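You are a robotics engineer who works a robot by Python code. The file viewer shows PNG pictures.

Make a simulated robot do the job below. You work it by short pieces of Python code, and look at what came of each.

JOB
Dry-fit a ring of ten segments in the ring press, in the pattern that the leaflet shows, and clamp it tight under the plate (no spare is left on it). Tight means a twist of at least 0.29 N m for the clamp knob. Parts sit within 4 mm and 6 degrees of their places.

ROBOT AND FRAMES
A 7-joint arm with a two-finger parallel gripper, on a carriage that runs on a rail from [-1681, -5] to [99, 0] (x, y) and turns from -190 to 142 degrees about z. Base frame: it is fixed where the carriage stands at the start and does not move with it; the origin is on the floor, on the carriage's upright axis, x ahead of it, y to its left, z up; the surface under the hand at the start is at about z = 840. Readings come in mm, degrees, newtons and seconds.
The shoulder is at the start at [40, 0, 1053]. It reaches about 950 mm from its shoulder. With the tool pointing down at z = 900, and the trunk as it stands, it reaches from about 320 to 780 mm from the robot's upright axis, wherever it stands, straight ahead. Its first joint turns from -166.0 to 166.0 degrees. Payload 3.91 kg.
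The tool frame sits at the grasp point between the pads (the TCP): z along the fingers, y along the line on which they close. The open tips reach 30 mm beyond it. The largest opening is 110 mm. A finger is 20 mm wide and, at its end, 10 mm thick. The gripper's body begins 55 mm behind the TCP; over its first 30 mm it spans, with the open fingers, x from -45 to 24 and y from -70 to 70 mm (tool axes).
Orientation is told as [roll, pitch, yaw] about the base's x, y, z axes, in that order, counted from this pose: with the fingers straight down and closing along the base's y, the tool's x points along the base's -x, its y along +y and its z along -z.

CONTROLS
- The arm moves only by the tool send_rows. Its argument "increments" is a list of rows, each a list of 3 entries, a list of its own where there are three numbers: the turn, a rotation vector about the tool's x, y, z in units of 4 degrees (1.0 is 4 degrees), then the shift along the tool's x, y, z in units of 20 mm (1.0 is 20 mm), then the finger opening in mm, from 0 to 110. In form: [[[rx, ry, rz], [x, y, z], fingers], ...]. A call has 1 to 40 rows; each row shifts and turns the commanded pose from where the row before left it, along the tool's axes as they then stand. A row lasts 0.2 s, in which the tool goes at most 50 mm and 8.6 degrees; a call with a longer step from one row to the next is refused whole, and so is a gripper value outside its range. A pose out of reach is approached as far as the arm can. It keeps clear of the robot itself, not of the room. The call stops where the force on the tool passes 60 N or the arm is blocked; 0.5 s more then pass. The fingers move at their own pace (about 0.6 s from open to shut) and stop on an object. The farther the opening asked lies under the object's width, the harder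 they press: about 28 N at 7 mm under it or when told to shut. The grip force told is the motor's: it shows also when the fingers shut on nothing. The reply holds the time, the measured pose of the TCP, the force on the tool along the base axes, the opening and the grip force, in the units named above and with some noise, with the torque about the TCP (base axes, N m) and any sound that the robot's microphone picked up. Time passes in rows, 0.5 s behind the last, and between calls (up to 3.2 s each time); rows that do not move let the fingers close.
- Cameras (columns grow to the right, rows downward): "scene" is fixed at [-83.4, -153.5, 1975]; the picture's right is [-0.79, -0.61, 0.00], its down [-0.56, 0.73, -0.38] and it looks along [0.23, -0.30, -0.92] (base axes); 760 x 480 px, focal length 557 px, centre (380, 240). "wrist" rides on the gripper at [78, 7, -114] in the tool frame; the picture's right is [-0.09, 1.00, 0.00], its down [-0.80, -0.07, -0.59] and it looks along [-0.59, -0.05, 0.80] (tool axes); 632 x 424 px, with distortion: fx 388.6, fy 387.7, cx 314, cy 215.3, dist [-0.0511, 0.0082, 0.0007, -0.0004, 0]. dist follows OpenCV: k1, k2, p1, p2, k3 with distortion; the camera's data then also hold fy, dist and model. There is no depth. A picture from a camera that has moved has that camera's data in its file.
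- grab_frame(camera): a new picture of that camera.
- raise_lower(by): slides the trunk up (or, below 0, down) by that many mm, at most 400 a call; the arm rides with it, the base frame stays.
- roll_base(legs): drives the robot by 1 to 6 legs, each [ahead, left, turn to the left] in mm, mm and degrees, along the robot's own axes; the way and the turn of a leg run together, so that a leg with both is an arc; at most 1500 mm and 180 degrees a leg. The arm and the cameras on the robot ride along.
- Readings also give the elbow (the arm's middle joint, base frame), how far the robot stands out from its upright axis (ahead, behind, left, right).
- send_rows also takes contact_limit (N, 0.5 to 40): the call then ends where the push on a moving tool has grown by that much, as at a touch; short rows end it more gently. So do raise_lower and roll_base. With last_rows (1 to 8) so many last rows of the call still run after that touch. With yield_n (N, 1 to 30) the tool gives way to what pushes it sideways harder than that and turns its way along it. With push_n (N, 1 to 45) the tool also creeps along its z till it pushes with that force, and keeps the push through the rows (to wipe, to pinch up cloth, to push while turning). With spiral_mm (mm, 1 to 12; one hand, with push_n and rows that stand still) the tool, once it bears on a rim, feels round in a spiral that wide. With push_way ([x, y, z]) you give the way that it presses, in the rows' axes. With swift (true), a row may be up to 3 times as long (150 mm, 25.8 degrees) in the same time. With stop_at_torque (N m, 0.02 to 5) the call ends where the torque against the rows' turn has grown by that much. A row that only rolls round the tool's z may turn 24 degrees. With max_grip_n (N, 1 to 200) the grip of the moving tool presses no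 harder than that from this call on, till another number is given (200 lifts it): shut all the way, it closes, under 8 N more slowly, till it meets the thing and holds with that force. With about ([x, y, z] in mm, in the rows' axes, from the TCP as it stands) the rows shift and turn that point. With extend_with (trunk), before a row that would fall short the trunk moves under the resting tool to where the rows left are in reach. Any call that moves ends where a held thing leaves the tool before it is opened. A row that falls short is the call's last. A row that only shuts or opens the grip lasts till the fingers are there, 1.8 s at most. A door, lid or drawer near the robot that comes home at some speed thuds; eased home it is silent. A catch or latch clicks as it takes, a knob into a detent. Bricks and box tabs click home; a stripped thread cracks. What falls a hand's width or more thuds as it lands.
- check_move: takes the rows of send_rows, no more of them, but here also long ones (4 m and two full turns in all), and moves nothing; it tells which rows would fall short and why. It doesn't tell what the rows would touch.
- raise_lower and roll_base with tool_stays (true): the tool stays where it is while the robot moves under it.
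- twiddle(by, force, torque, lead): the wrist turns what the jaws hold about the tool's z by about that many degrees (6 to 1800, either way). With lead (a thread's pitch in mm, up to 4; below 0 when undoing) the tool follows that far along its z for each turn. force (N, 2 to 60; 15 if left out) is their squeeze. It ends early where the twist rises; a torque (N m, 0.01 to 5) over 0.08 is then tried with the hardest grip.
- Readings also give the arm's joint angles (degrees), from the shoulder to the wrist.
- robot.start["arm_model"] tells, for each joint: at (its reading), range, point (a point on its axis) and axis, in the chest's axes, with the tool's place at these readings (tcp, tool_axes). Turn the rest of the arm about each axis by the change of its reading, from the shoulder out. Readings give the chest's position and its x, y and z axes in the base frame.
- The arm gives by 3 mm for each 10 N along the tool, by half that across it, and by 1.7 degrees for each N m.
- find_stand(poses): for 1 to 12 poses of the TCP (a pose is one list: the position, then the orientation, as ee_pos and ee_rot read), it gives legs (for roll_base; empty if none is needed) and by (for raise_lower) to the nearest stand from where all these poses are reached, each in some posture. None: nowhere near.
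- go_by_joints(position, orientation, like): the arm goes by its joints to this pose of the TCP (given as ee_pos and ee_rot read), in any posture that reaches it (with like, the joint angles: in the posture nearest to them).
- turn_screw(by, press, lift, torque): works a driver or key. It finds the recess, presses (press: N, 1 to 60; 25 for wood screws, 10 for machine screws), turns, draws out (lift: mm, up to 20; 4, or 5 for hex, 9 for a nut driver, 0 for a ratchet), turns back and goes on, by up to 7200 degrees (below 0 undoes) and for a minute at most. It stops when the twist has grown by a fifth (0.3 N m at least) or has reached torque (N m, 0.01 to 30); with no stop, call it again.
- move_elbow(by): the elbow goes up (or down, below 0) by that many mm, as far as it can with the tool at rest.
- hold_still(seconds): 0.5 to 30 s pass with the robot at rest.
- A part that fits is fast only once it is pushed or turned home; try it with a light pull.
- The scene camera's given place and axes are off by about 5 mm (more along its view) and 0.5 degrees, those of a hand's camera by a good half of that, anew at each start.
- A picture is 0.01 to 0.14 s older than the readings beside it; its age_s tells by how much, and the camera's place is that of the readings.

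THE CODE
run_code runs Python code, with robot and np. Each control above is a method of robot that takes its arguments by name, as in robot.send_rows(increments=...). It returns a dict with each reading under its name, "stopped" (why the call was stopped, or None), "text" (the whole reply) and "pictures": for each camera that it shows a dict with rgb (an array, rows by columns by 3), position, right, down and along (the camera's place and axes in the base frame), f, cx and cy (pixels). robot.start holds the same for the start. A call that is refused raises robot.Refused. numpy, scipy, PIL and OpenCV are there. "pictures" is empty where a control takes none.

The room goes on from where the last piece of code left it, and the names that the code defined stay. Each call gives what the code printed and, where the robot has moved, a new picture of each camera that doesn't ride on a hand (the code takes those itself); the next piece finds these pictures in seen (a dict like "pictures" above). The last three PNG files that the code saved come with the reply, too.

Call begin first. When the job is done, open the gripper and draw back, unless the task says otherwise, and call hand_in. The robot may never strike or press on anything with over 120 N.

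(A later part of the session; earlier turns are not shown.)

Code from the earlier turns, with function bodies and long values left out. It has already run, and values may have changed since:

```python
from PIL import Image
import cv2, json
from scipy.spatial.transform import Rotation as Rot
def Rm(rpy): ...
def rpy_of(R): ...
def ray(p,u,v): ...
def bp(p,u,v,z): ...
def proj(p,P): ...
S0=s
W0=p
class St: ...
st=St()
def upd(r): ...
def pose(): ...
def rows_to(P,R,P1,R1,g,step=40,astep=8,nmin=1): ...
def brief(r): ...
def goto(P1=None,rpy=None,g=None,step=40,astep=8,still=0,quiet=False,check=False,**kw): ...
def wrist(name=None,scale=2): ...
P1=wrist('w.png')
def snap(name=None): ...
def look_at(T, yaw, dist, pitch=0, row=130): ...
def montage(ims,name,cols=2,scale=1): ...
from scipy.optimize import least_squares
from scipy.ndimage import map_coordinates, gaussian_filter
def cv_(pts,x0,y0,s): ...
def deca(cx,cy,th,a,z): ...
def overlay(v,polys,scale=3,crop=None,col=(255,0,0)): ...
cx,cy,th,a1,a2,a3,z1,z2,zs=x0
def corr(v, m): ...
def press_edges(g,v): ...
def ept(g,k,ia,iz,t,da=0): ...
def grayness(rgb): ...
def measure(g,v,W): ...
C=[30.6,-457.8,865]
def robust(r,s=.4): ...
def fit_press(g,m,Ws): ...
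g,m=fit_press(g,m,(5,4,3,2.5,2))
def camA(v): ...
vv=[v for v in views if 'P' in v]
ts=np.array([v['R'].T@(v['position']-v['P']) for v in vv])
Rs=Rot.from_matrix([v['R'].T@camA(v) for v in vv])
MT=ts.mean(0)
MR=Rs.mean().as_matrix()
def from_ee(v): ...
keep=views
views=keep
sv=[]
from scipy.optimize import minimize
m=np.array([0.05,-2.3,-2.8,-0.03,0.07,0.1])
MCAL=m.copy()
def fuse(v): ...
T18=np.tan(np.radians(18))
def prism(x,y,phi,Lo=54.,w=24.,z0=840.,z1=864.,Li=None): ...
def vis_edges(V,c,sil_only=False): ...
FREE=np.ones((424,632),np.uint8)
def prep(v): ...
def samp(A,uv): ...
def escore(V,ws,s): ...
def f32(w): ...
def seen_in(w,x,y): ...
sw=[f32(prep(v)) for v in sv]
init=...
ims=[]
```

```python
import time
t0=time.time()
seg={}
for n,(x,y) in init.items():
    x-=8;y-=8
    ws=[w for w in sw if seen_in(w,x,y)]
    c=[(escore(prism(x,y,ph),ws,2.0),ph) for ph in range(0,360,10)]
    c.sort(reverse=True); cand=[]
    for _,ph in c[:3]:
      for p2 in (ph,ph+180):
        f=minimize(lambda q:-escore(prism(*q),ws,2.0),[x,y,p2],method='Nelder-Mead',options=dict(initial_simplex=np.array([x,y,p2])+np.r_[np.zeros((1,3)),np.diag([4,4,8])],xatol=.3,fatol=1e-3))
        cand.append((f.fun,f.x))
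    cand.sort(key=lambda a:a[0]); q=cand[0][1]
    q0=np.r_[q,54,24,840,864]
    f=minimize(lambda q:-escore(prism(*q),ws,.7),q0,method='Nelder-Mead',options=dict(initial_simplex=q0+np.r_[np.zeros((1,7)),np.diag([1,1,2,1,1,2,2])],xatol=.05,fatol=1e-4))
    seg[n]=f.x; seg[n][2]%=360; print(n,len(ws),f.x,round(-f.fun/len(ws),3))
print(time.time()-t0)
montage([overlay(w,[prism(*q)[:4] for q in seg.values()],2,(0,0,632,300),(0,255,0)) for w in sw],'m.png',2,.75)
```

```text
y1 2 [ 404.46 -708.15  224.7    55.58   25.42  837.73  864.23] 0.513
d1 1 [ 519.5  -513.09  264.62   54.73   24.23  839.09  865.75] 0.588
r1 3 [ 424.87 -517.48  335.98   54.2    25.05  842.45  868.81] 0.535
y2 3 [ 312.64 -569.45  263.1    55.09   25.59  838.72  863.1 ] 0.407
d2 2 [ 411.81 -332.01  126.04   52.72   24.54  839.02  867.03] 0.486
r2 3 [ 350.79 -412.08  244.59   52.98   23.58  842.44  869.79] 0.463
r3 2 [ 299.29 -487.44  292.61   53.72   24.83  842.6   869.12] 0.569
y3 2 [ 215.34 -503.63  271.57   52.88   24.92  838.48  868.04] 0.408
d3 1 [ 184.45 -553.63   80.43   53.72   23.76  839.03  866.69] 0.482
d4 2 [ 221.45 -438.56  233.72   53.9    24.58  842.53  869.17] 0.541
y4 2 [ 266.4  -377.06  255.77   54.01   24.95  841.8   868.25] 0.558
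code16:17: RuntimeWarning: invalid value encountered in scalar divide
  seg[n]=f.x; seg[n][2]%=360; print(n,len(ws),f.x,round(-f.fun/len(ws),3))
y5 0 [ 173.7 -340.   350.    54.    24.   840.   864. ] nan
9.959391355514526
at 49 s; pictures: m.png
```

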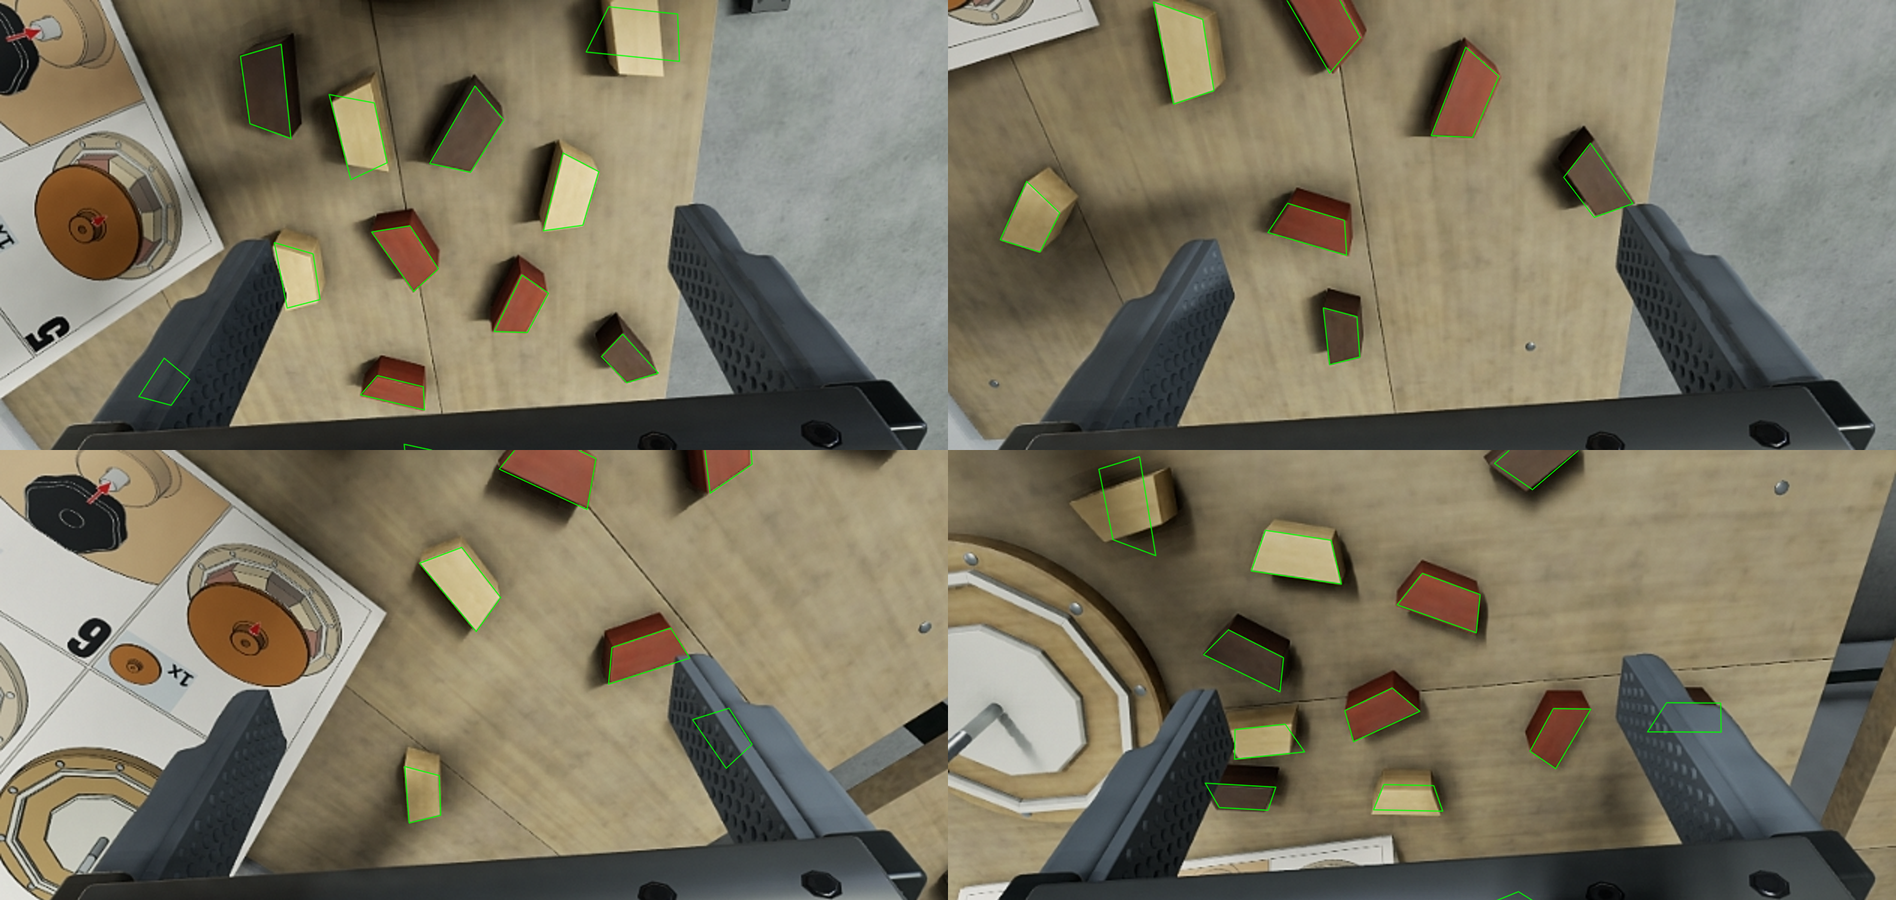

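```python
seg['y3'][2]=91; seg['y5'][:3]=[173,-338,95]
goto([370,-462,930],[0,0,-45],g=0,still=3)
def step(d,rv=(0,0,0),n=1,still=0,**kw):
    P,R=pose()
    rows=[[list(map(float,R.T@np.array(rv,float)/4/n)),list(map(float,R.T@np.array(d,float)/20/n)),float(st.grip)]]*n+[[[0,0,0],[0,0,0],float(st.grip)]]*still
    return upd(robot.send_rows(increments=rows,**kw))
def fpose():
    p=wrist(); P,R=pose(); Rc=camA(p)@MR.T; Pc=p['position']-Rc@MT
    return Pc,rpy_of(Rc)
for d in ([0,0,0],[0,0,0],[1,0,0],[1,0,0],[-1,0,0],[-1,0,0],[0,.5,0],[0,.5,0],[0,-.5,0],[0,-.5,0]):
    r=step(d); print(d,r['ee_pos'],r['ee_rot'],*fpose())
pc=wrist('w.png')
```

```text
t 50.5 pos [371.4, -461.4, 925.6] rot [0.1, 0.0, -45.0] F [1.0, 0.7, 0.7] T [0.02, 0.03, 0.01] op 0.0 gf 22.3 stop None
[0, 0, 0] [371.3, -461.4, 925.6] [0.1, 0.0, -45.1] [ 371.24 -461.99  925.15] [  0.04   0.03 -45.14]
[0, 0, 0] [371.3, -461.4, 925.7] [0.1, 0.0, -45.1] [ 371.23 -461.89  925.15] [  0.04   0.03 -45.15]
[1, 0, 0] [372.2, -463.2, 927.8] [0.1, 0.0, -45.1] [ 373.   -462.57  926.36] [  0.12   0.01 -45.12]
[1, 0, 0] [371.7, -463.3, 927.4] [0.1, 0.0, -45.1] [ 372.48 -462.76  925.95] [  0.12   0.02 -45.12]
[-1, 0, 0] [371.4, -464.1, 927.9] [0.1, 0.0, -45.1] [ 371.88 -462.92  926.41] [  0.19  -0.03 -45.09]
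[-1, 0, 0] [371.4, -464.1, 927.9] [0.1, 0.0, -45.1] [ 371.86 -462.83  926.41] [  0.18  -0.03 -45.1 ]
[0, 0.5, 0] [371.3, -461.9, 928.3] [0.1, 0.0, -45.1] [ 371.77 -461.54  928.08] [  0.09  -0.   -45.12]
[0, 0.5, 0] [371.3, -462.0, 928.4] [0.1, 0.0, -45.1] [ 371.78 -461.65  928.09] [  0.09  -0.01 -45.13]
[0, -0.5, 0] [371.6, -462.3, 928.2] [0.1, 0.0, -45.1] [ 370.76 -462.17  928.83] [  0.14   0.03 -45.07]
[0, -0.5, 0] [371.0, -462.6, 927.4] [0.1, 0.0, -45.1] [ 370.58 -463.32  927.81] [  0.13  -0.1  -45.12]
at 55 s; pictures: scene, w.png
```

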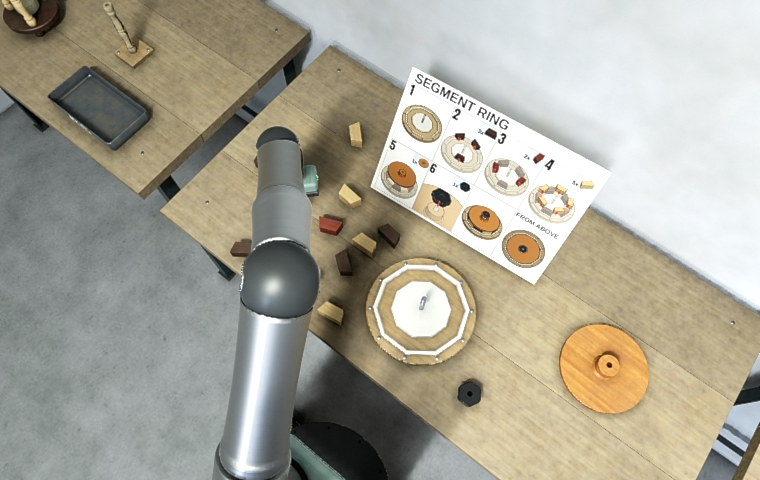

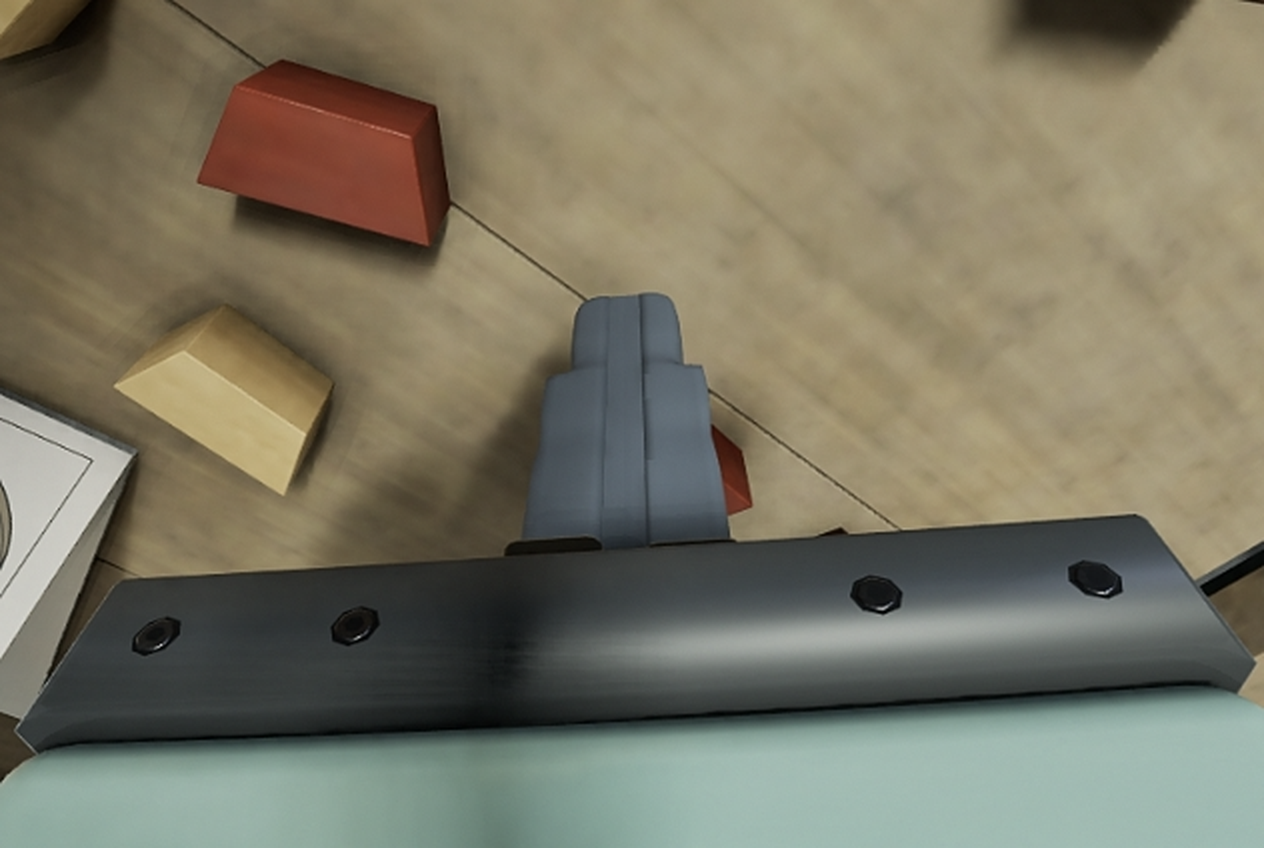

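```python
ref=snap(); wr=fuse(ref)
Kc=np.array([[388.6,0,314],[0,387.7,215.3],[0,0,1]]);Dc=np.array(ref['dist'])
g0=cv2.cvtColor(ref['rgb'],cv2.COLOR_RGB2GRAY)
mask=np.zeros((424,632),np.uint8); mask[8:235,235:620]=255; mask[135:,250:385]=0; mask[140:250,175:250]=255; mask[100:180,10:50]=255
def hp(g): 
    g=g.astype(np.float32); return np.clip(128+6*(gaussian_filter(g,1)-gaussian_filter(g,8)),0,255).astype(np.uint8)
pts=cv2.goodFeaturesToTrack(hp(g0),200,.01,10,mask=mask)
X=np.array([bp(wr,*q[0],841) for q in pts])
def track():
    p=wrist(); g1=cv2.cvtColor(p['rgb'],cv2.COLOR_RGB2GRAY)
    q,s_,e=cv2.calcOpticalFlowPyrLK(hp(g0),hp(g1),pts,None,winSize=(25,25))
    def res(mm): return (proj(corr(wr,mm),X)-q[:,0]).ravel()
    f=least_squares(res,np.zeros(6),loss='cauchy',f_scale=.2)
    w=corr(wr,f.x); A=camA(w); A0=camA(wr)
    tc=MR.T@(-MT)
    return w['position']+A@tc-(wr['position']+A0@tc), np.degrees(Rot.from_matrix(A@A0.T).as_rotvec()), np.median(abs(f.fun))
P0=ref['P']; Pc0,_=fpose(); cum=np.zeros(3)
for d in ([0,0,0],[1,0,0],[1,0,0],[-1,0,0],[-1,0,0],[0,.5,0],[0,.5,0],[0,-.5,0],[0,-.5,0],[0,0,-3],[0,0,3],[.2,0,0],[.2,0,0]):
    r=step(d); cum+=d; a,b,c=track(); print('cmd',cum,'vis',a,b,'ee',r['ee_pos']-P0,'cam',fpose()[0]-Pc0,round(c,2))
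```

```text
cmd [0. 0. 0.] vis [ 0.01  0.02 -0.01] [-0.02 -0.02  0.  ] ee [0.1 0.  0. ] cam [0.  0.  0.1] 0.06
cmd [1. 0. 0.] vis [ 1.64 -0.25  0.19] [ 0.06  0.03 -0.01] ee [ 1.1  0.1 -0.2] cam [ 1.25  0.02 -0.48] 0.09
cmd [2. 0. 0.] vis [2.38 0.44 0.05] [ 0.02  0.02 -0.02] ee [2.  0.4 1. ] cam [ 1.92  0.92 -0.5 ] 0.11
cmd [1. 0. 0.] vis [ 1.65 -0.18  0.11] [ 0.06  0.03 -0.01] ee [ 1.1 -0.2 -0.6] cam [ 0.77  0.09 -0.53] 0.1
cmd [0. 0. 0.] vis [ 0.66 -0.16  0.67] [ 0.06  0.01 -0.01] ee [ 0.7 -1.2  0.6] cam [ 1.29  1.73 -1.42] 0.11
cmd [0.  0.5 0. ] vis [ 0.76 -0.23  0.61] [ 0.07  0.03 -0.02] ee [ 0.7 -1.2  0.7] cam [ 1.27  1.6  -1.42] 0.09
cmd [0. 1. 0.] vis [0.93 1.31 0.54] [ 0.05  0.05 -0.01] ee [0.  1.1 0.4] cam [-0.49  2.26  0.27] 0.1
cmd [0.  0.5 0. ] vis [0.27 0.78 0.57] [ 0.03  0.03 -0.  ] ee [0.  0.7 0.2] cam [ 0.12  1.38 -0.68] 0.07
cmd [0. 0. 0.] vis [ 0.81 -0.27  0.66] [ 0.05  0.   -0.02] ee [-0.7 -0.9  0.8] cam [ 0.58 -0.2  -1.46] 0.09
cmd [ 0.  0. -3.] vis [ 0.83 -0.07 -2.66] [0.02 0.01 0.01] ee [ 0.1 -0.8 -2. ] cam [ 0.1   0.6  -3.64] 0.09
cmd [0. 0. 0.] vis [-0.08 -0.8   0.51] [-0.01 -0.03  0.01] ee [-1.6 -1.4  1.1] cam [-0.78 -1.54 -0.71] 0.09
cmd [0.2 0.  0. ] vis [ 0.97 -0.11  0.56] [ 0.08  0.02 -0.01] ee [0.3 0.8 0.8] cam [1.25 0.93 0.61] 0.11
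cmd [0.4 0.  0. ] vis [0.24 0.9  0.63] [ 0.02  0.03 -0.01] ee [-0.4 -0.7  1. ] cam [ 0.36  1.52 -0.57] 0.08
at 61 s; pictures: scene
```

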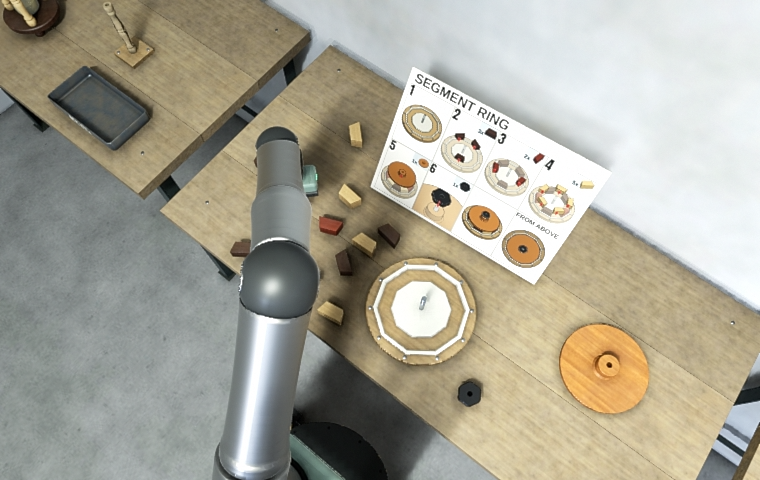

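```python
goto([371,-462,882],[0,0,-45])
r=step([0,0,-18],n=18,contact_limit=3); print(r['text'])
print(fpose()); r=upd(robot.hold_still(seconds=.5)); brief(r)
r=step([0,0,40]); brief(r)
# project the nominal finger tip on the closed-finger picture
def toolcam():
    v=dict(pc); v['position']=MT; v['right'],v['down'],v['along']=MR.T; return corr(v,MCAL)
TC=toolcam(); print(TC['position'])
im=overlay(TC,[np.array([[10,-10,30],[10,10,30],[10,10,0],[10,0,0],[10,0,30],[10,0,0],[10,-10,0]])],4,(230,120,400,290))
Image.fromarray(im).save('w.png')
```

```text
t 62.0 pos [370.7, -462.6, 881.1] rot [0.1, 0.0, -45.1] F [-0.3, 0.1, 0.4] T [0.0, 0.0, -0.01] op 0.0 gf 21.5 stop None
t: 65.4
ee_pos: [372.1, -462.1, 869.3]
ee_rot: [0.1, 0.0, -45.1]
force: [0.1, -0.2, -0.4]
torque: [-0.01, 0.0, 0.04]
opening: 0.0
grasp_force: 21.5
joint angles: [69.7, 45.3, 22.1, 91.9, -21.4, 47.0, 6.2]
elbow: [155.0, -274.1, 1295.0]
joints allow a turn about the tool's z of: [220.0, -210.0]
trunk travel left (down, up): [-498.0, 92.0]
robot x, y, heading: [0.3, 0.8, 0.2]
stands out: [431.0, 1891.0, 220.0, 521.0]
chest position: [1.6, -0.8, 1051.8]
chest axes: [[1.0, 0.0, 0.0], [0.0, 1.0, 0.0], [0.0, 0.0, 1.0]]
stopped in row 15: the force on the tool changed by as much as was asked; the commanded pose now lies on the row's line, as far along as the tool got
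(array([ 370.89, -462.08,  868.49]), array([  0.16,  -0.02, -45.03]))
t 65.9 pos [372.1, -462.1, 869.3] rot [0.1, 0.0, -45.1] F [0.2, 0.9, -0.3] T [0.0, 0.01, 0.04] op 0.0 gf 21.9 stop None
t 66.5 pos [371.1, -463.0, 910.7] rot [0.1, 0.0, -45.1] F [-0.1, 1.6, -0.5] T [0.03, 0.02, 0.0] op 0.0 gf 21.9 stop None
[  81.3     7.07 -115.  ]
at 66 s; pictures: scene, w.png
```

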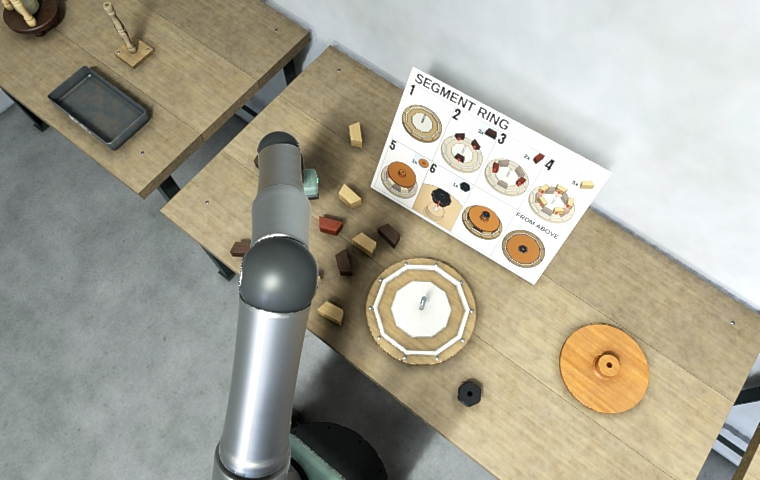

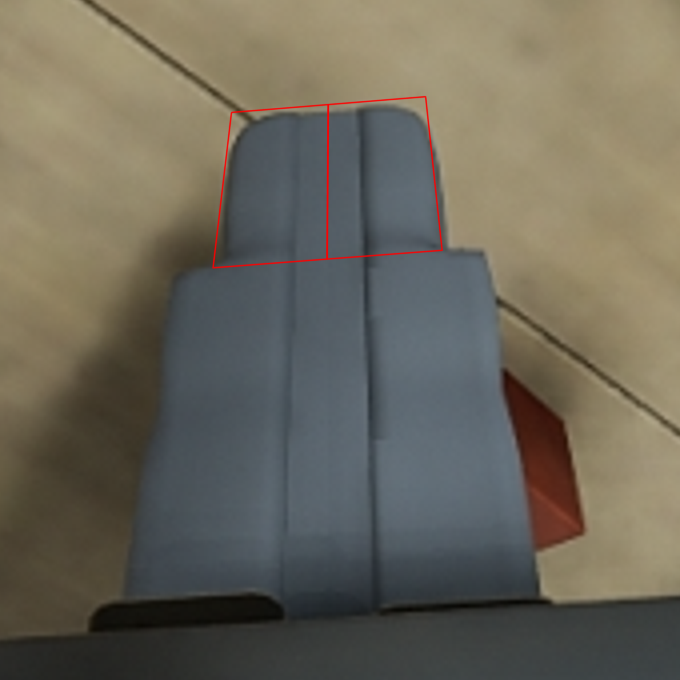

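```python
def free_mask(op):
    F=np.ones((424,632),np.float32)
    cv2.fillPoly(F,[np.array([(0,295),(40,278),(585,250),(632,250),(632,424),(0,424)],np.int32)],0)
    for s in (-1,1):
        for (ya,yb,za,zb) in ((-.6,11,-5,30.5),(-.6,17,-60,2)):
            B=np.array([[x,s*(op/2+y),z] for x in (-10.6,10.6) for y in (ya,yb) for z in (za,zb)])
            cv2.fillConvexPoly(F,cv2.convexHull(proj(TC,B).round().astype(np.int32)),0)
    return F
def prep2(v,op):
    w=f32(prep(v)); w['free']=free_mask(op); return w
def linefit(Vfun,q0,ws,Ws=(4,2.5,1.5),prior=None,sil=False,minlen=6,thr=.03):
    q=np.array(q0,float)
    for W in Ws:
        V=Vfun(q); M=[]
        for iw,w in enumerate(ws):
            uv=proj(w,V); L=np.log(w['rgb'].astype(np.float32)+20) if 'L' not in w else w['L']; w['L']=L
            for i,j,k in vis_edges(V,w['position'],sil):
                d=uv[j]-uv[i]; ln=np.linalg.norm(d)
                if ln<minlen: continue
                d/=ln; n=np.array([-d[1],d[0]]); npart=int(np.clip(ln//12,1,5)); s=np.arange(-W-.5,W+.51,.25)
                for a in range(npart):
                    t=.1+.8*(a+np.linspace(.05,.95,8))/npart
                    c=proj(w,V[i]+np.outer(t,V[j]-V[i]))
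                    pts=(c[:,None,:]+s[None,:,None]*n).reshape(-1,2)
                    if samp(w['free'],pts).min()<.5: continue
                    gx,gy=w['G'][0.7]
                    gr=np.linalg.norm((samp(gx,pts)*n[0]+samp(gy,pts)*n[1]).reshape(8,len(s),3).mean(0),axis=1)
                    jx=gr.argmax()
                    if 1<jx<len(s)-2 and gr[jx]>thr:
                        ww=np.clip(gr-.6*gr[jx],0,None)*(abs(s-s[jx])<1.6); so=(ww*s).sum()/ww.sum()
                        M.append((iw,i,j,t.mean(),c.mean(0)+so*n,n,k))
        def res(q):
            V=Vfun(q); out=[]
            for iw,w in enumerate(ws):
                Mi=[a for a in M if a[0]==iw]
                if not Mi: continue
                uv=proj(w,np.array([V[i]+t*(V[j]-V[i]) for _,i,j,t,_,_,_ in Mi]))
                out+=list(((uv-np.array([a[4] for a in Mi]))*np.array([a[5] for a in Mi])).sum(1))
            out=robust(np.array(out),.5)
            return out if prior is None else np.r_[out,prior(q)]
        f=least_squares(res,q,x_scale=1.0); q=f.x
    return q,len(M),float(np.sqrt(np.mean(f.fun**2)))
def edges_img(w,V,scale=3,crop=(200,30,430,270)):
    im=overlay(w,[V[[i,j]] for i,j,k in vis_edges(V,w['position'])],scale,crop,(0,255,0)); return im
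x,y,ph=seg['d4'][:3]
goto([371,-462,950],g=60)
goto([x,y,925],[0,0,-36],g=60); a=prep2(snap(),60)
goto([x,y,925],[0,0,-126],g=90); b=prep2(snap(),90)
goto([x,y,925],[0,0,-216],g=60); c=prep2(snap(),60)
for ws in ([a],[b],[c],[a,b,c]):
    print(linefit(lambda q:prism(q[0],q[1],q[2],q[3],q[4],839.5,q[5],q[6]),[x,y,ph,54,24.5,866,38],ws))
q,_,_=linefit(lambda q:prism(q[0],q[1],q[2],q[3],q[4],q[7],q[5],q[6]),[x,y,ph,54,24.5,866,38,840],[a,b,c]); print(q)
V=prism(q[0],q[1],q[2],q[3],q[4],q[7],q[5],q[6])
montage([edges_img(w,V) for w in (a,b,c)],'m.png',3,.9)
```

```text
t 67.2 pos [373.6, -461.9, 951.6] rot [0.1, -0.2, -45.1] F [0.6, -0.5, -0.2] T [0.02, 0.0, 0.0] op 59.7 gf 0.1 stop None
t 68.5 pos [218.8, -435.7, 920.0] rot [0.1, -0.1, -36.0] F [0.3, -0.3, 0.2] T [0.0, 0.02, 0.01] op 59.7 gf 0.0 stop None
t 71.7 pos [222.1, -440.8, 930.0] rot [0.1, -0.2, -126.1] F [-0.6, 0.1, 0.0] T [0.03, 0.01, 0.02] op 89.7 gf 0.1 stop None
t 75.0 pos [220.3, -437.5, 923.4] rot [-0.1, 0.0, 144.0] F [1.1, -0.1, 0.1] T [0.04, 0.0, 0.0] op 59.6 gf 0.0 stop None
(array([ 222.14, -437.47,  234.43,   54.62,   25.11,  866.47,   38.2 ]), 24, 0.1391207153141063)
(array([ 441.99, -595.99,  234.64,  600.1 ,   24.7 ,  866.72,  582.93]), 8, 0.23368539087735649)
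(array([ 224.54, -439.22,  233.8 ,   50.48,   23.03,  878.3 ,   35.42]), 24, 0.4241788501691992)
(array([ 221.13, -436.61,  234.61,   53.48,   24.52,  869.79,   36.92]), 58, 0.5181576540714297)
[ 220.98 -436.53  234.57   53.84   24.47  869.66   37.26  843.19]
at 75 s; pictures: scene, m.png
```

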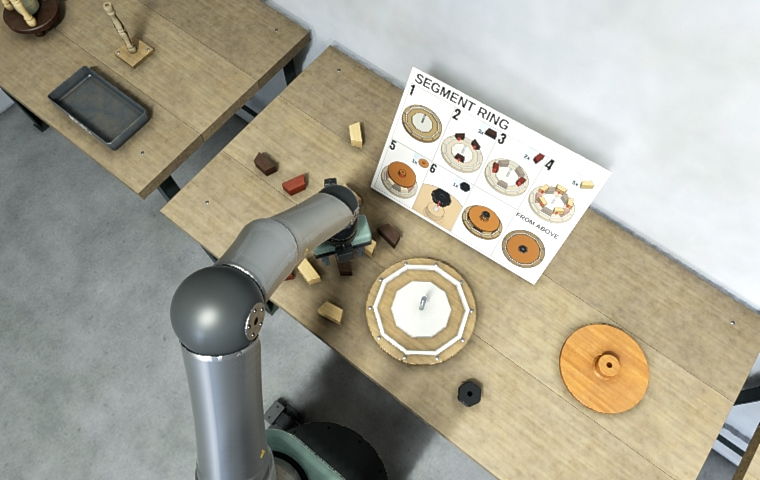

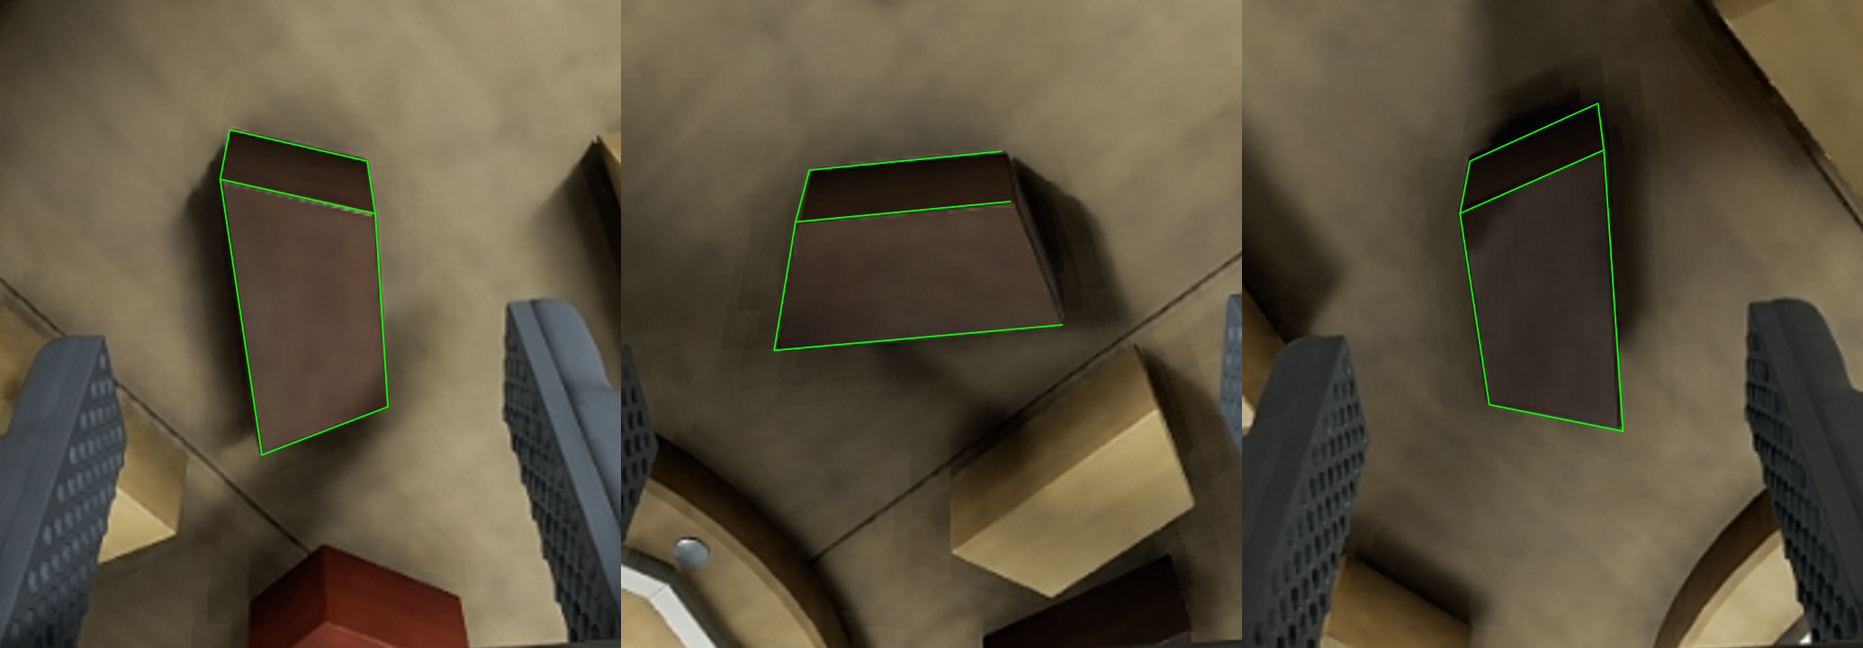

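```python
MCAL=MCAL+np.r_[MR.T@[0,0,2.4],0,0,0]; TC=toolcam(); print(MCAL,TC['position'])
def fit_press_only(g,vs,Ws):
    ws=[fuse(v) for v in vs]
    for W in Ws:
        Ms=[measure(g,w,W) for w in ws]
        def res(x):
            out=[]
            for w,M in zip(ws,Ms):
                uv=proj(w,np.concatenate([ept(x,k,ia,iz,np.array([t])) for k,ia,iz,t,_,_ in M]))
                out+=list(((uv-np.array([a[4] for a in M]))*np.array([a[5] for a in M])).sum(1))
            return robust(np.array(out))
        f=least_squares(res,g); g=f.x
    print(g,np.sqrt(np.mean(f.fun**2))); return g
g=np.array([30.7,-457.85,0,859.5,864.4,863,93.6,88,85.6,58,59.2]); G=fit_press_only(g,views,(3,2.5))
LO,WD,HT,ZT=54.1,24.7,26.4,840.
def meas():
    P,R=pose(); Pc,rc=fpose(); return (P+Pc)/2, Rot.from_matrix([R,Rm(rc)]).mean().as_matrix()
st.cP,st.cR=meas()
def send(rows,**kw):
    while rows:
        part=rows[:40]; rows=rows[40:]
        r=upd(robot.send_rows(increments=part,**kw))
        if r['stopped']:
            st.cP,st.cR=meas(); return r
        for rv,d,_ in part:
            st.cP=st.cP+st.cR@np.array(d)*20; st.cR=st.cR@Rot.from_rotvec(np.radians(np.array(rv)*4)).as_matrix()
    return r
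def path_rows(P,R,P1,R1,g,step,astep,ease=True):
    rv=Rot.from_matrix(R.T@R1).as_rotvec()
    n=max(1,np.linalg.norm(P1-P)/step,np.degrees(np.linalg.norm(rv))/astep)
    w=np.ones(int(np.ceil(n)))
    if ease and (np.linalg.norm(P1-P)>8 or np.linalg.norm(rv)>.1): w=np.r_[.5,w,.5,.2,.05]
    w=w/w.sum(); rows=[];Rc=R.copy()
    for a in w:
        rows.append([list(map(float,np.degrees(rv*a)/4)),list(map(float,Rc.T@((P1-P)*a)/20)),float(g)]); Rc=Rc@Rot.from_rotvec(rv*a).as_matrix()
    return rows
def go(P1=None,yaw=None,g=None,pitch=0,step=35,astep=8,still=0,quiet=False,check=False,ease=True,**kw):
    if g is not None and not check: st.grip=g
    P1=st.cP if P1 is None else np.array(P1,float)
    if yaw is None: rows=path_rows(st.cP,st.cR,P1,st.cR,st.grip,step,astep,ease)
    else:
        # st.yaw is unwrapped; split large turns
        k=int(abs(yaw-st.yaw)//150)+1; rows=[];Pa,Ra=st.cP,st.cR
        for i in range(1,k+1):
            Pb=st.cP+(P1-st.cP)*i/k; Rb=Rm([0,pitch,st.yaw+(yaw-st.yaw)*i/k]); rows+=path_rows(Pa,Ra,Pb,Rb,st.grip,step,astep,ease and i==k); Pa,Ra=Pb,Rb
    rows+=[[[0,0,0],[0,0,0],float(st.grip)]]*still
    if check: return robot.check_move(increments=rows[:40])['text']
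    r=send(rows,**kw)
    if yaw is not None: st.yaw=yaw
    if not quiet: brief(r)
    return r
def rel(d,dyaw=0,**kw):
    R1=Rot.from_euler('z',dyaw,degrees=True).as_matrix()@st.cR
    if 'g' in kw: st.grip=kw.pop('g')
    rows=path_rows(st.cP,st.cR,st.cP+np.array(d,float),R1,st.grip,kw.pop('step',20),kw.pop('astep',6),kw.pop('ease',True))+[[[0,0,0],[0,0,0],float(st.grip)]]*kw.pop('still',0)
    st.yaw+=dyaw
    return send(rows,**kw)
def resync(a=.5):
    P,R=meas(); e=P-st.cP; er=Rot.from_matrix(R@st.cR.T).as_rotvec()
    st.cP=st.cP+a*e; st.cR=Rot.from_rotvec(a*er).as_matrix()@st.cR
    return e,np.degrees(er)
st.yaw=-216
seg['d4'][:3]=[221,-436.6,234.5]
go([221,-436.6,925],-35.5,g=50); print(resync())
go([221,-436.6,915],-35.5); print(resync())
go([221,-436.6,925],-35.5); print(resync())
```

```text
[ 0.05 -3.73 -0.87 -0.03  0.07  0.1 ] [  81.3     7.07 -112.6 ]
[  30.79 -457.98   -0.02  860.48  864.39  863.29   93.65   87.59   85.32   57.83   59.42] 0.49017895129067185
t 81.1 pos [220.5, -438.4, 925.1] rot [-0.2, -0.2, -35.9] F [0.2, 0.3, 0.1] T [0.04, 0.03, 0.01] op 49.4 gf 0.1 stop None
(array([-0.44, -1.46, -0.39]), array([-0.19,  0.01, -0.43]))
t 82.2 pos [221.5, -436.7, 916.4] rot [0.0, 0.4, -35.4] F [-0.3, -0.4, -0.2] T [-0.01, 0.0, 0.0] op 49.4 gf 0.2 stop None
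(array([-0.26, -0.05,  0.39]), array([0.3 , 0.36, 0.06]))
t 83.3 pos [221.2, -436.7, 925.1] rot [-0.2, -0.1, -35.5] F [-0.3, 0.7, -0.3] T [-0.01, 0.0, 0.0] op 49.4 gf 0.1 stop None
(array([-0.47, -0.01, -0.39]), array([-0.2 ,  0.03,  0.04]))
at 83 s; pictures: scene
```

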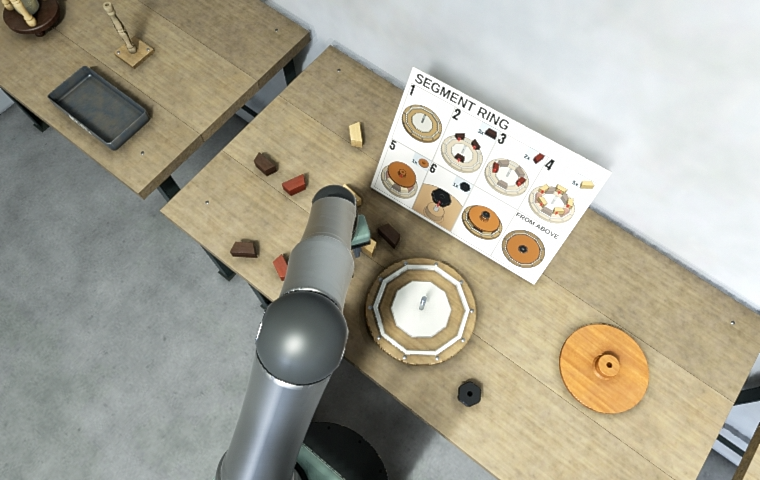

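```python
Sx=seen['scene']
Image.fromarray(np.hstack([S0['rgb'][150:340,210:420],Sx['rgb'][150:340,210:420]])).resize((1680,760),Image.BICUBIC).save('s.png')
go([221,-436.6,1100],-35.5,g=110)
go([200,-400,1100],0)
v=snap(); w=fuse(v)
Image.fromarray(overlay(w,[prism(*q[:3],LO,WD,ZT,ZT+HT)[:4] for q in seg.values()],2,(0,0,632,300),(0,255,0))).save('w.png')
go([-60,-410,1150],0)
```

```text
t 85.7 pos [221.0, -438.0, 1100.0] rot [0.3, -0.2, -35.5] F [0.5, 0.8, -1.0] T [-0.05, 0.0, -0.01] op 109.7 gf 0.0 stop None
t 87.9 pos [199.5, -399.1, 1099.9] rot [-0.2, -0.3, 0.2] F [-0.5, 0.1, -0.6] T [0.01, -0.03, 0.0] op 109.7 gf 0.1 stop None
t 91.0 pos [-59.4, -410.4, 1150.1] rot [-0.2, -0.4, 0.2] F [-0.4, 0.3, 0.1] T [-0.03, -0.01, 0.01] op 109.7 gf 0.0 stop None
at 91 s; pictures: scene, s.png, w.png
```

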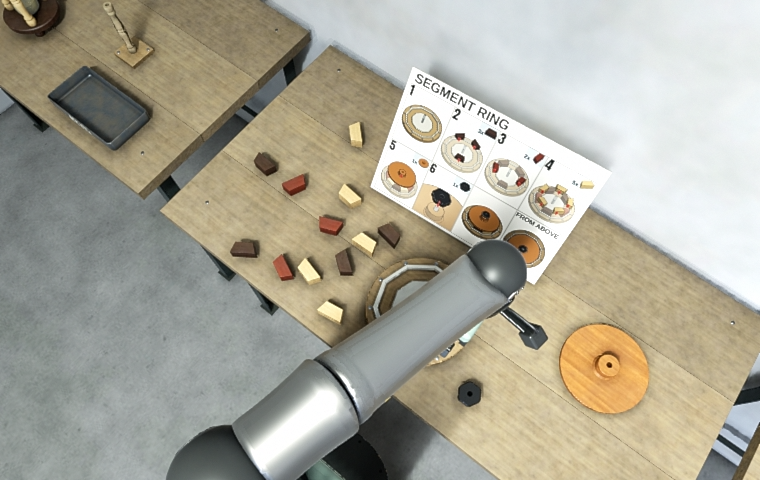

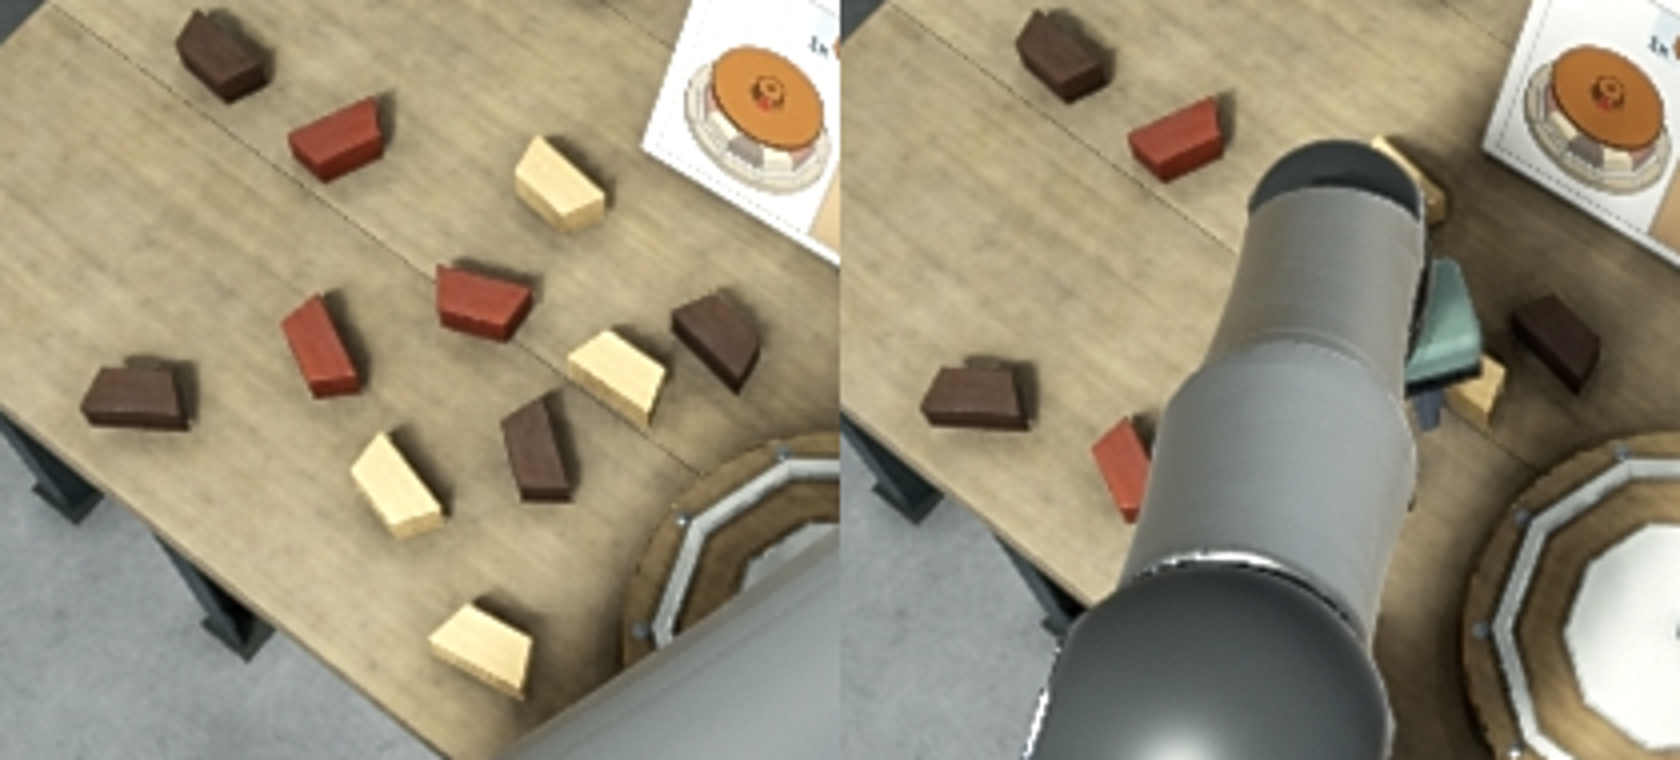

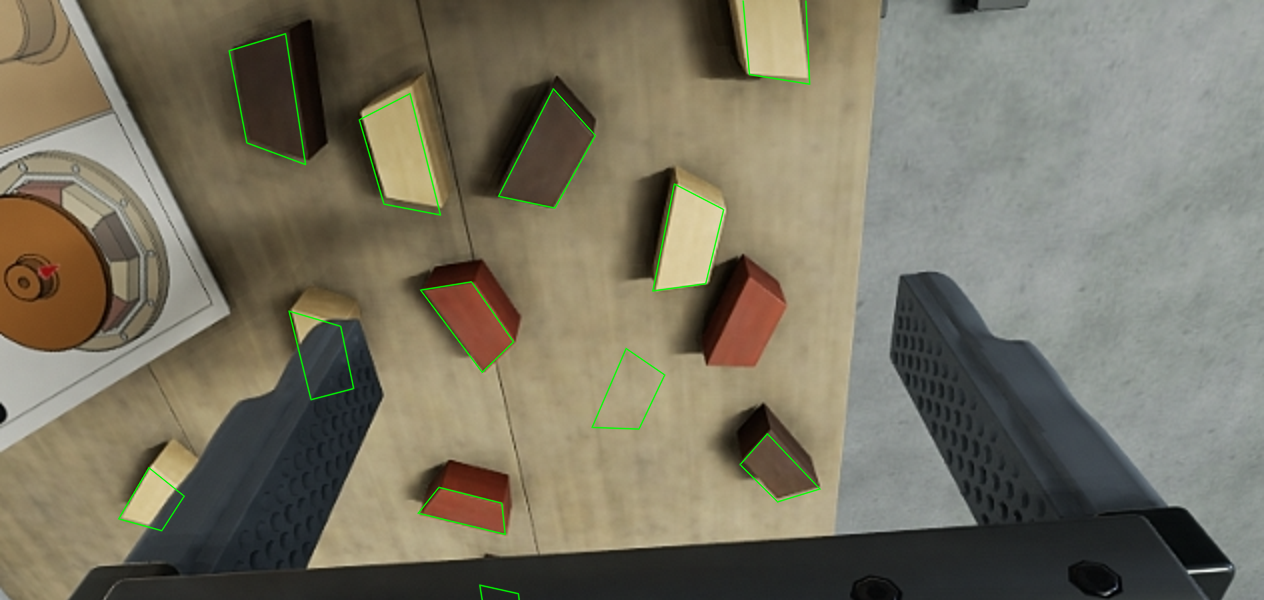

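```python
w=prep2(v,110)
P=bp(w,372,158,866); print(P)
q,n_,e=linefit(lambda q:prism(*q,LO,WD,ZT,ZT+HT),[P[0],P[1],245],[w],Ws=(6,4,2)); print(q,n_,e, q[:2]-seg['r2'][:2])
r2old=seg['r2'].copy(); seg['r2'][:3]=q
ims=[]
for vv_ in (sv[3],pc,ref,a,b,c):
    ww=vv_ if 'G' in vv_ else fuse(vv_)
    ims.append(overlay(ww,[prism(*r2old[:3],LO,WD,ZT,ZT+HT)[:4],prism(*q,LO,WD,ZT,ZT+HT)[:4]],1,(0,0,632,300),(0,255,0)))
montage(ims,'m.png',2,1.2)
```

```text
[ 308.09 -350.57  866.  ]
[ 315.39 -348.54  245.46] 15 0.11635588612031178 [-35.4   63.54]
at 91 s; pictures: m.png
```

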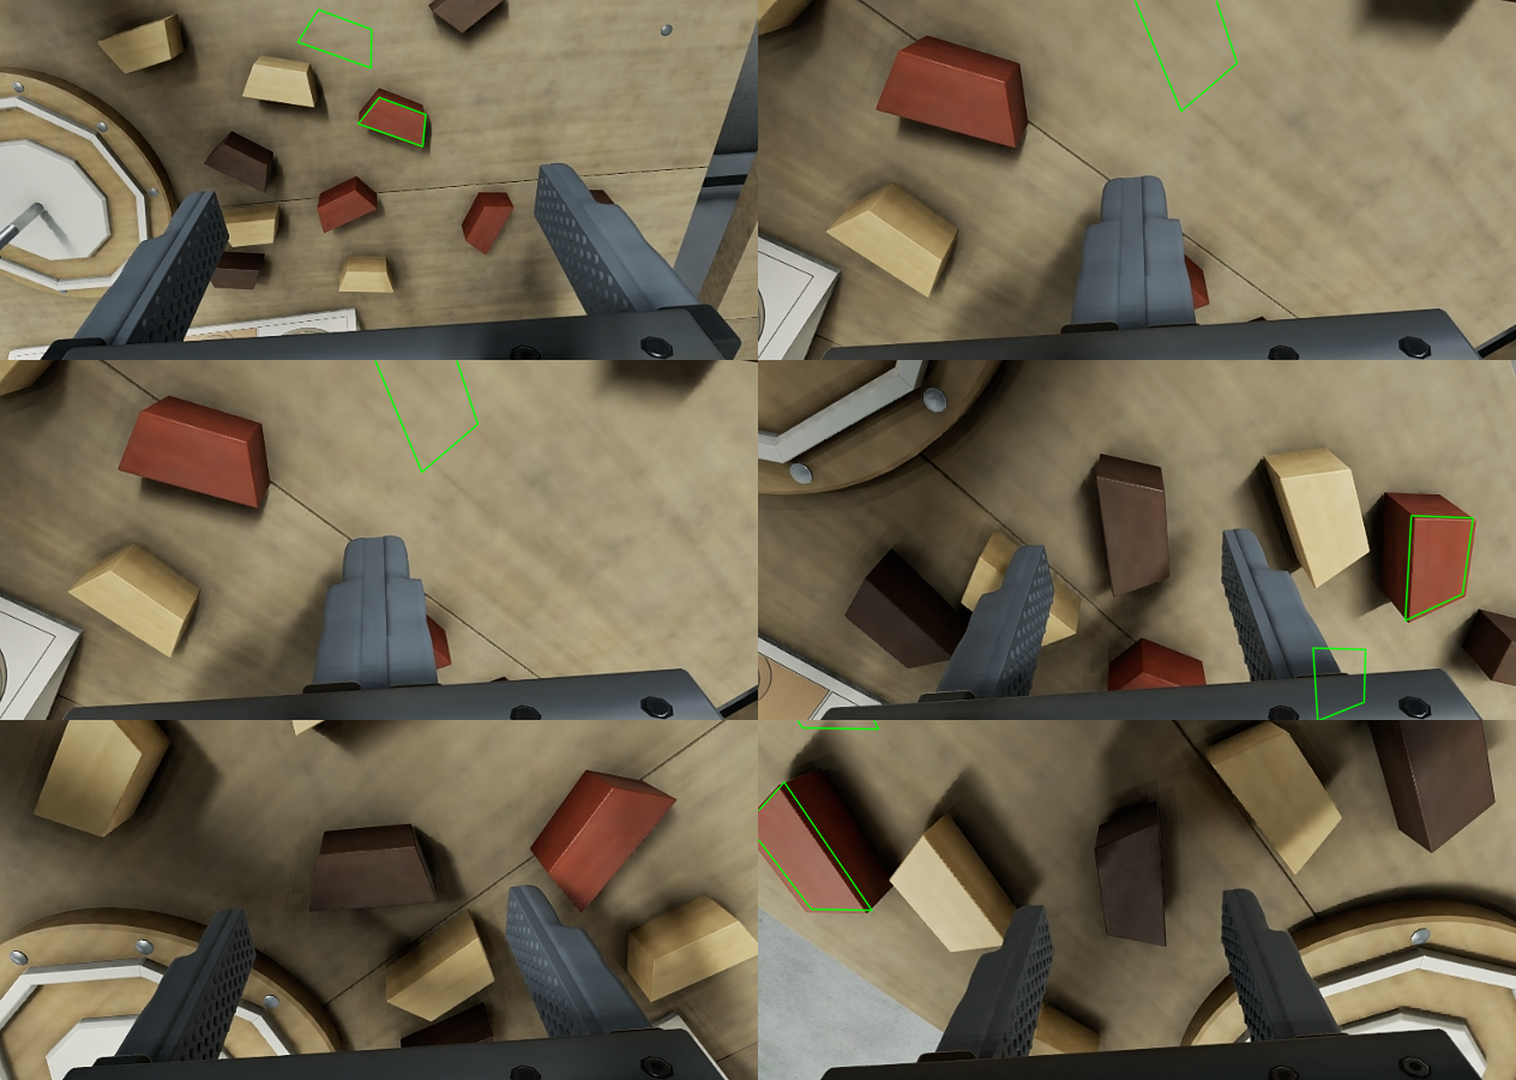

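```python
from shapely_free import * if False else None
```

```text
Traceback (most recent call last):
  File "code24", line 2
    from shapely_free import * if False else None
                               ^^
SyntaxError: invalid syntax
at 91 s; pictures: none, as the robot has not moved
```

```python
placed={}
def poly_dist(A,B):
    def pd(P,Q):
        return min(-cv2.pointPolygonTest(Q.astype(np.float32),(float(p[0]),float(p[1])),True) for p in P)
    def dense(P): return np.concatenate([np.linspace(P[i],P[(i+1)%len(P)],6) for i in range(len(P))])
    return min(pd(dense(A),B),pd(dense(B),A))
def clearance(n,op):
    x,y,ph=seg[n][:3]; nn=np.array([np.cos(np.radians(ph)),np.sin(np.radians(ph))]); u=np.array([-nn[1],nn[0]]); best=(99,'')
    for s in (-1,1):
        F=np.array([[x,y]])+np.array([s*(op/2+a)*nn+b*u for a,b in ((0,-10),(0,10),(10,10),(10,-10))])
        for o,q in seg.items():
            if o!=n and o not in placed: best=min(best,(round(poly_dist(F,prism(*q[:3],LO,WD)[:4,:2]),1),o))
    return best
def wrap(a): return (a+180)%360-180
def locate(n,op,save='w.png'):
    w=prep2(snap(),op); q0=seg[n][:3].copy()
    f=minimize(lambda q:-escore(prism(*q,LO,WD,ZT,ZT+HT),[w],2.0),q0,method='Nelder-Mead',options=dict(initial_simplex=q0+np.r_[np.zeros((1,3)),np.diag([2,2,4])],xatol=.2,fatol=1e-3))
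    q,k,e=linefit(lambda q:prism(*q,LO,WD,ZT,ZT+HT),f.x,[w],Ws=(3,2))
    print(n,'fit',q,'moved',q-q0,'edges',k,'rms',round(e,2))
    st.img=edges_img(w,prism(*q,LO,WD,ZT,ZT+HT),2,(150,0,480,280))
    if save: Image.fromarray(st.img).save(save)
    return q,k,e
def hover(n,yaw,op=44):
    x,y,ph=seg[n][:3]; yaw=yaw+(ph-90-yaw+90)%180-90
    if st.cP[2]<985: go([st.cP[0],st.cP[1],990],quiet=True)
    go([x,y,990],yaw,g=60,quiet=True); resync()
    go([x,y,925],yaw,quiet=True); resync()
    q,k,e=locate(n,60)
    ok=k>=14 and e<.6 and np.linalg.norm(q[:2]-[x,y])<8
    if ok: seg[n][:3]=q
    print('ok',ok,'clear',clearance(n,op),st.r['joint angles'])
    return ok
ZG=ZT+11+30
def grasp(n,op=44):
    x,y,ph=seg[n][:3]; yaw=st.yaw+(ph-90-st.yaw+90)%180-90
    go([x,y,903],yaw,g=op,quiet=True); resync()
    r=go([x,y,ZG],yaw,step=5,quiet=True,contact_limit=6)
    if r['stopped']: print('STOP',r['text']); return False
    st.grip=10
    r=send([[[0,0,0],[0,0,0],10.]]*3,max_grip_n=200); brief(r)
    st.zg=meas()[0][2]
    r=go([x,y,930],quiet=True,step=15); brief(r)
    st.sign=1 if abs(wrap(ph-90-yaw))<90 else -1   # +1: tool +y toward the long side
    return 20<r['opening']<27
for n in seg: print(n,clearance(n,44),clearance(n,38))
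hover('d4',-36)
```

```text
y1 (99, '') (99, '')
d1 (64.9, 'r1') (64.3, 'r1')
r1 (33.3, 'd1') (36.1, 'd1')
y2 (35.7, 'r3') (38.3, 'r3')
d2 (57.6, 'r2') (57.7, 'r2')
r2 (4.9, 'y4') (6.3, 'y4')
r3 (34.7, 'y2') (37.3, 'y2')
y3 (8.8, 'd3') (11.7, 'd3')
d3 (6.8, 'y3') (9.8, 'y3')
d4 (22.9, 'y3') (25.3, 'y3')
y4 (1.7, 'r2') (3.8, 'r2')
y5 (53.1, 'y4') (54.2, 'y4')
d4 fit [ 220.95 -437.07  234.34] moved [-0.05 -0.47 -0.16] edges 24 rms 0.17
ok True clear (22.5, 'y3') [87.0, 29.0, 24.3, 111.4, -17.1, 43.2, -17.4]
at 96 s; pictures: scene, w.png
```

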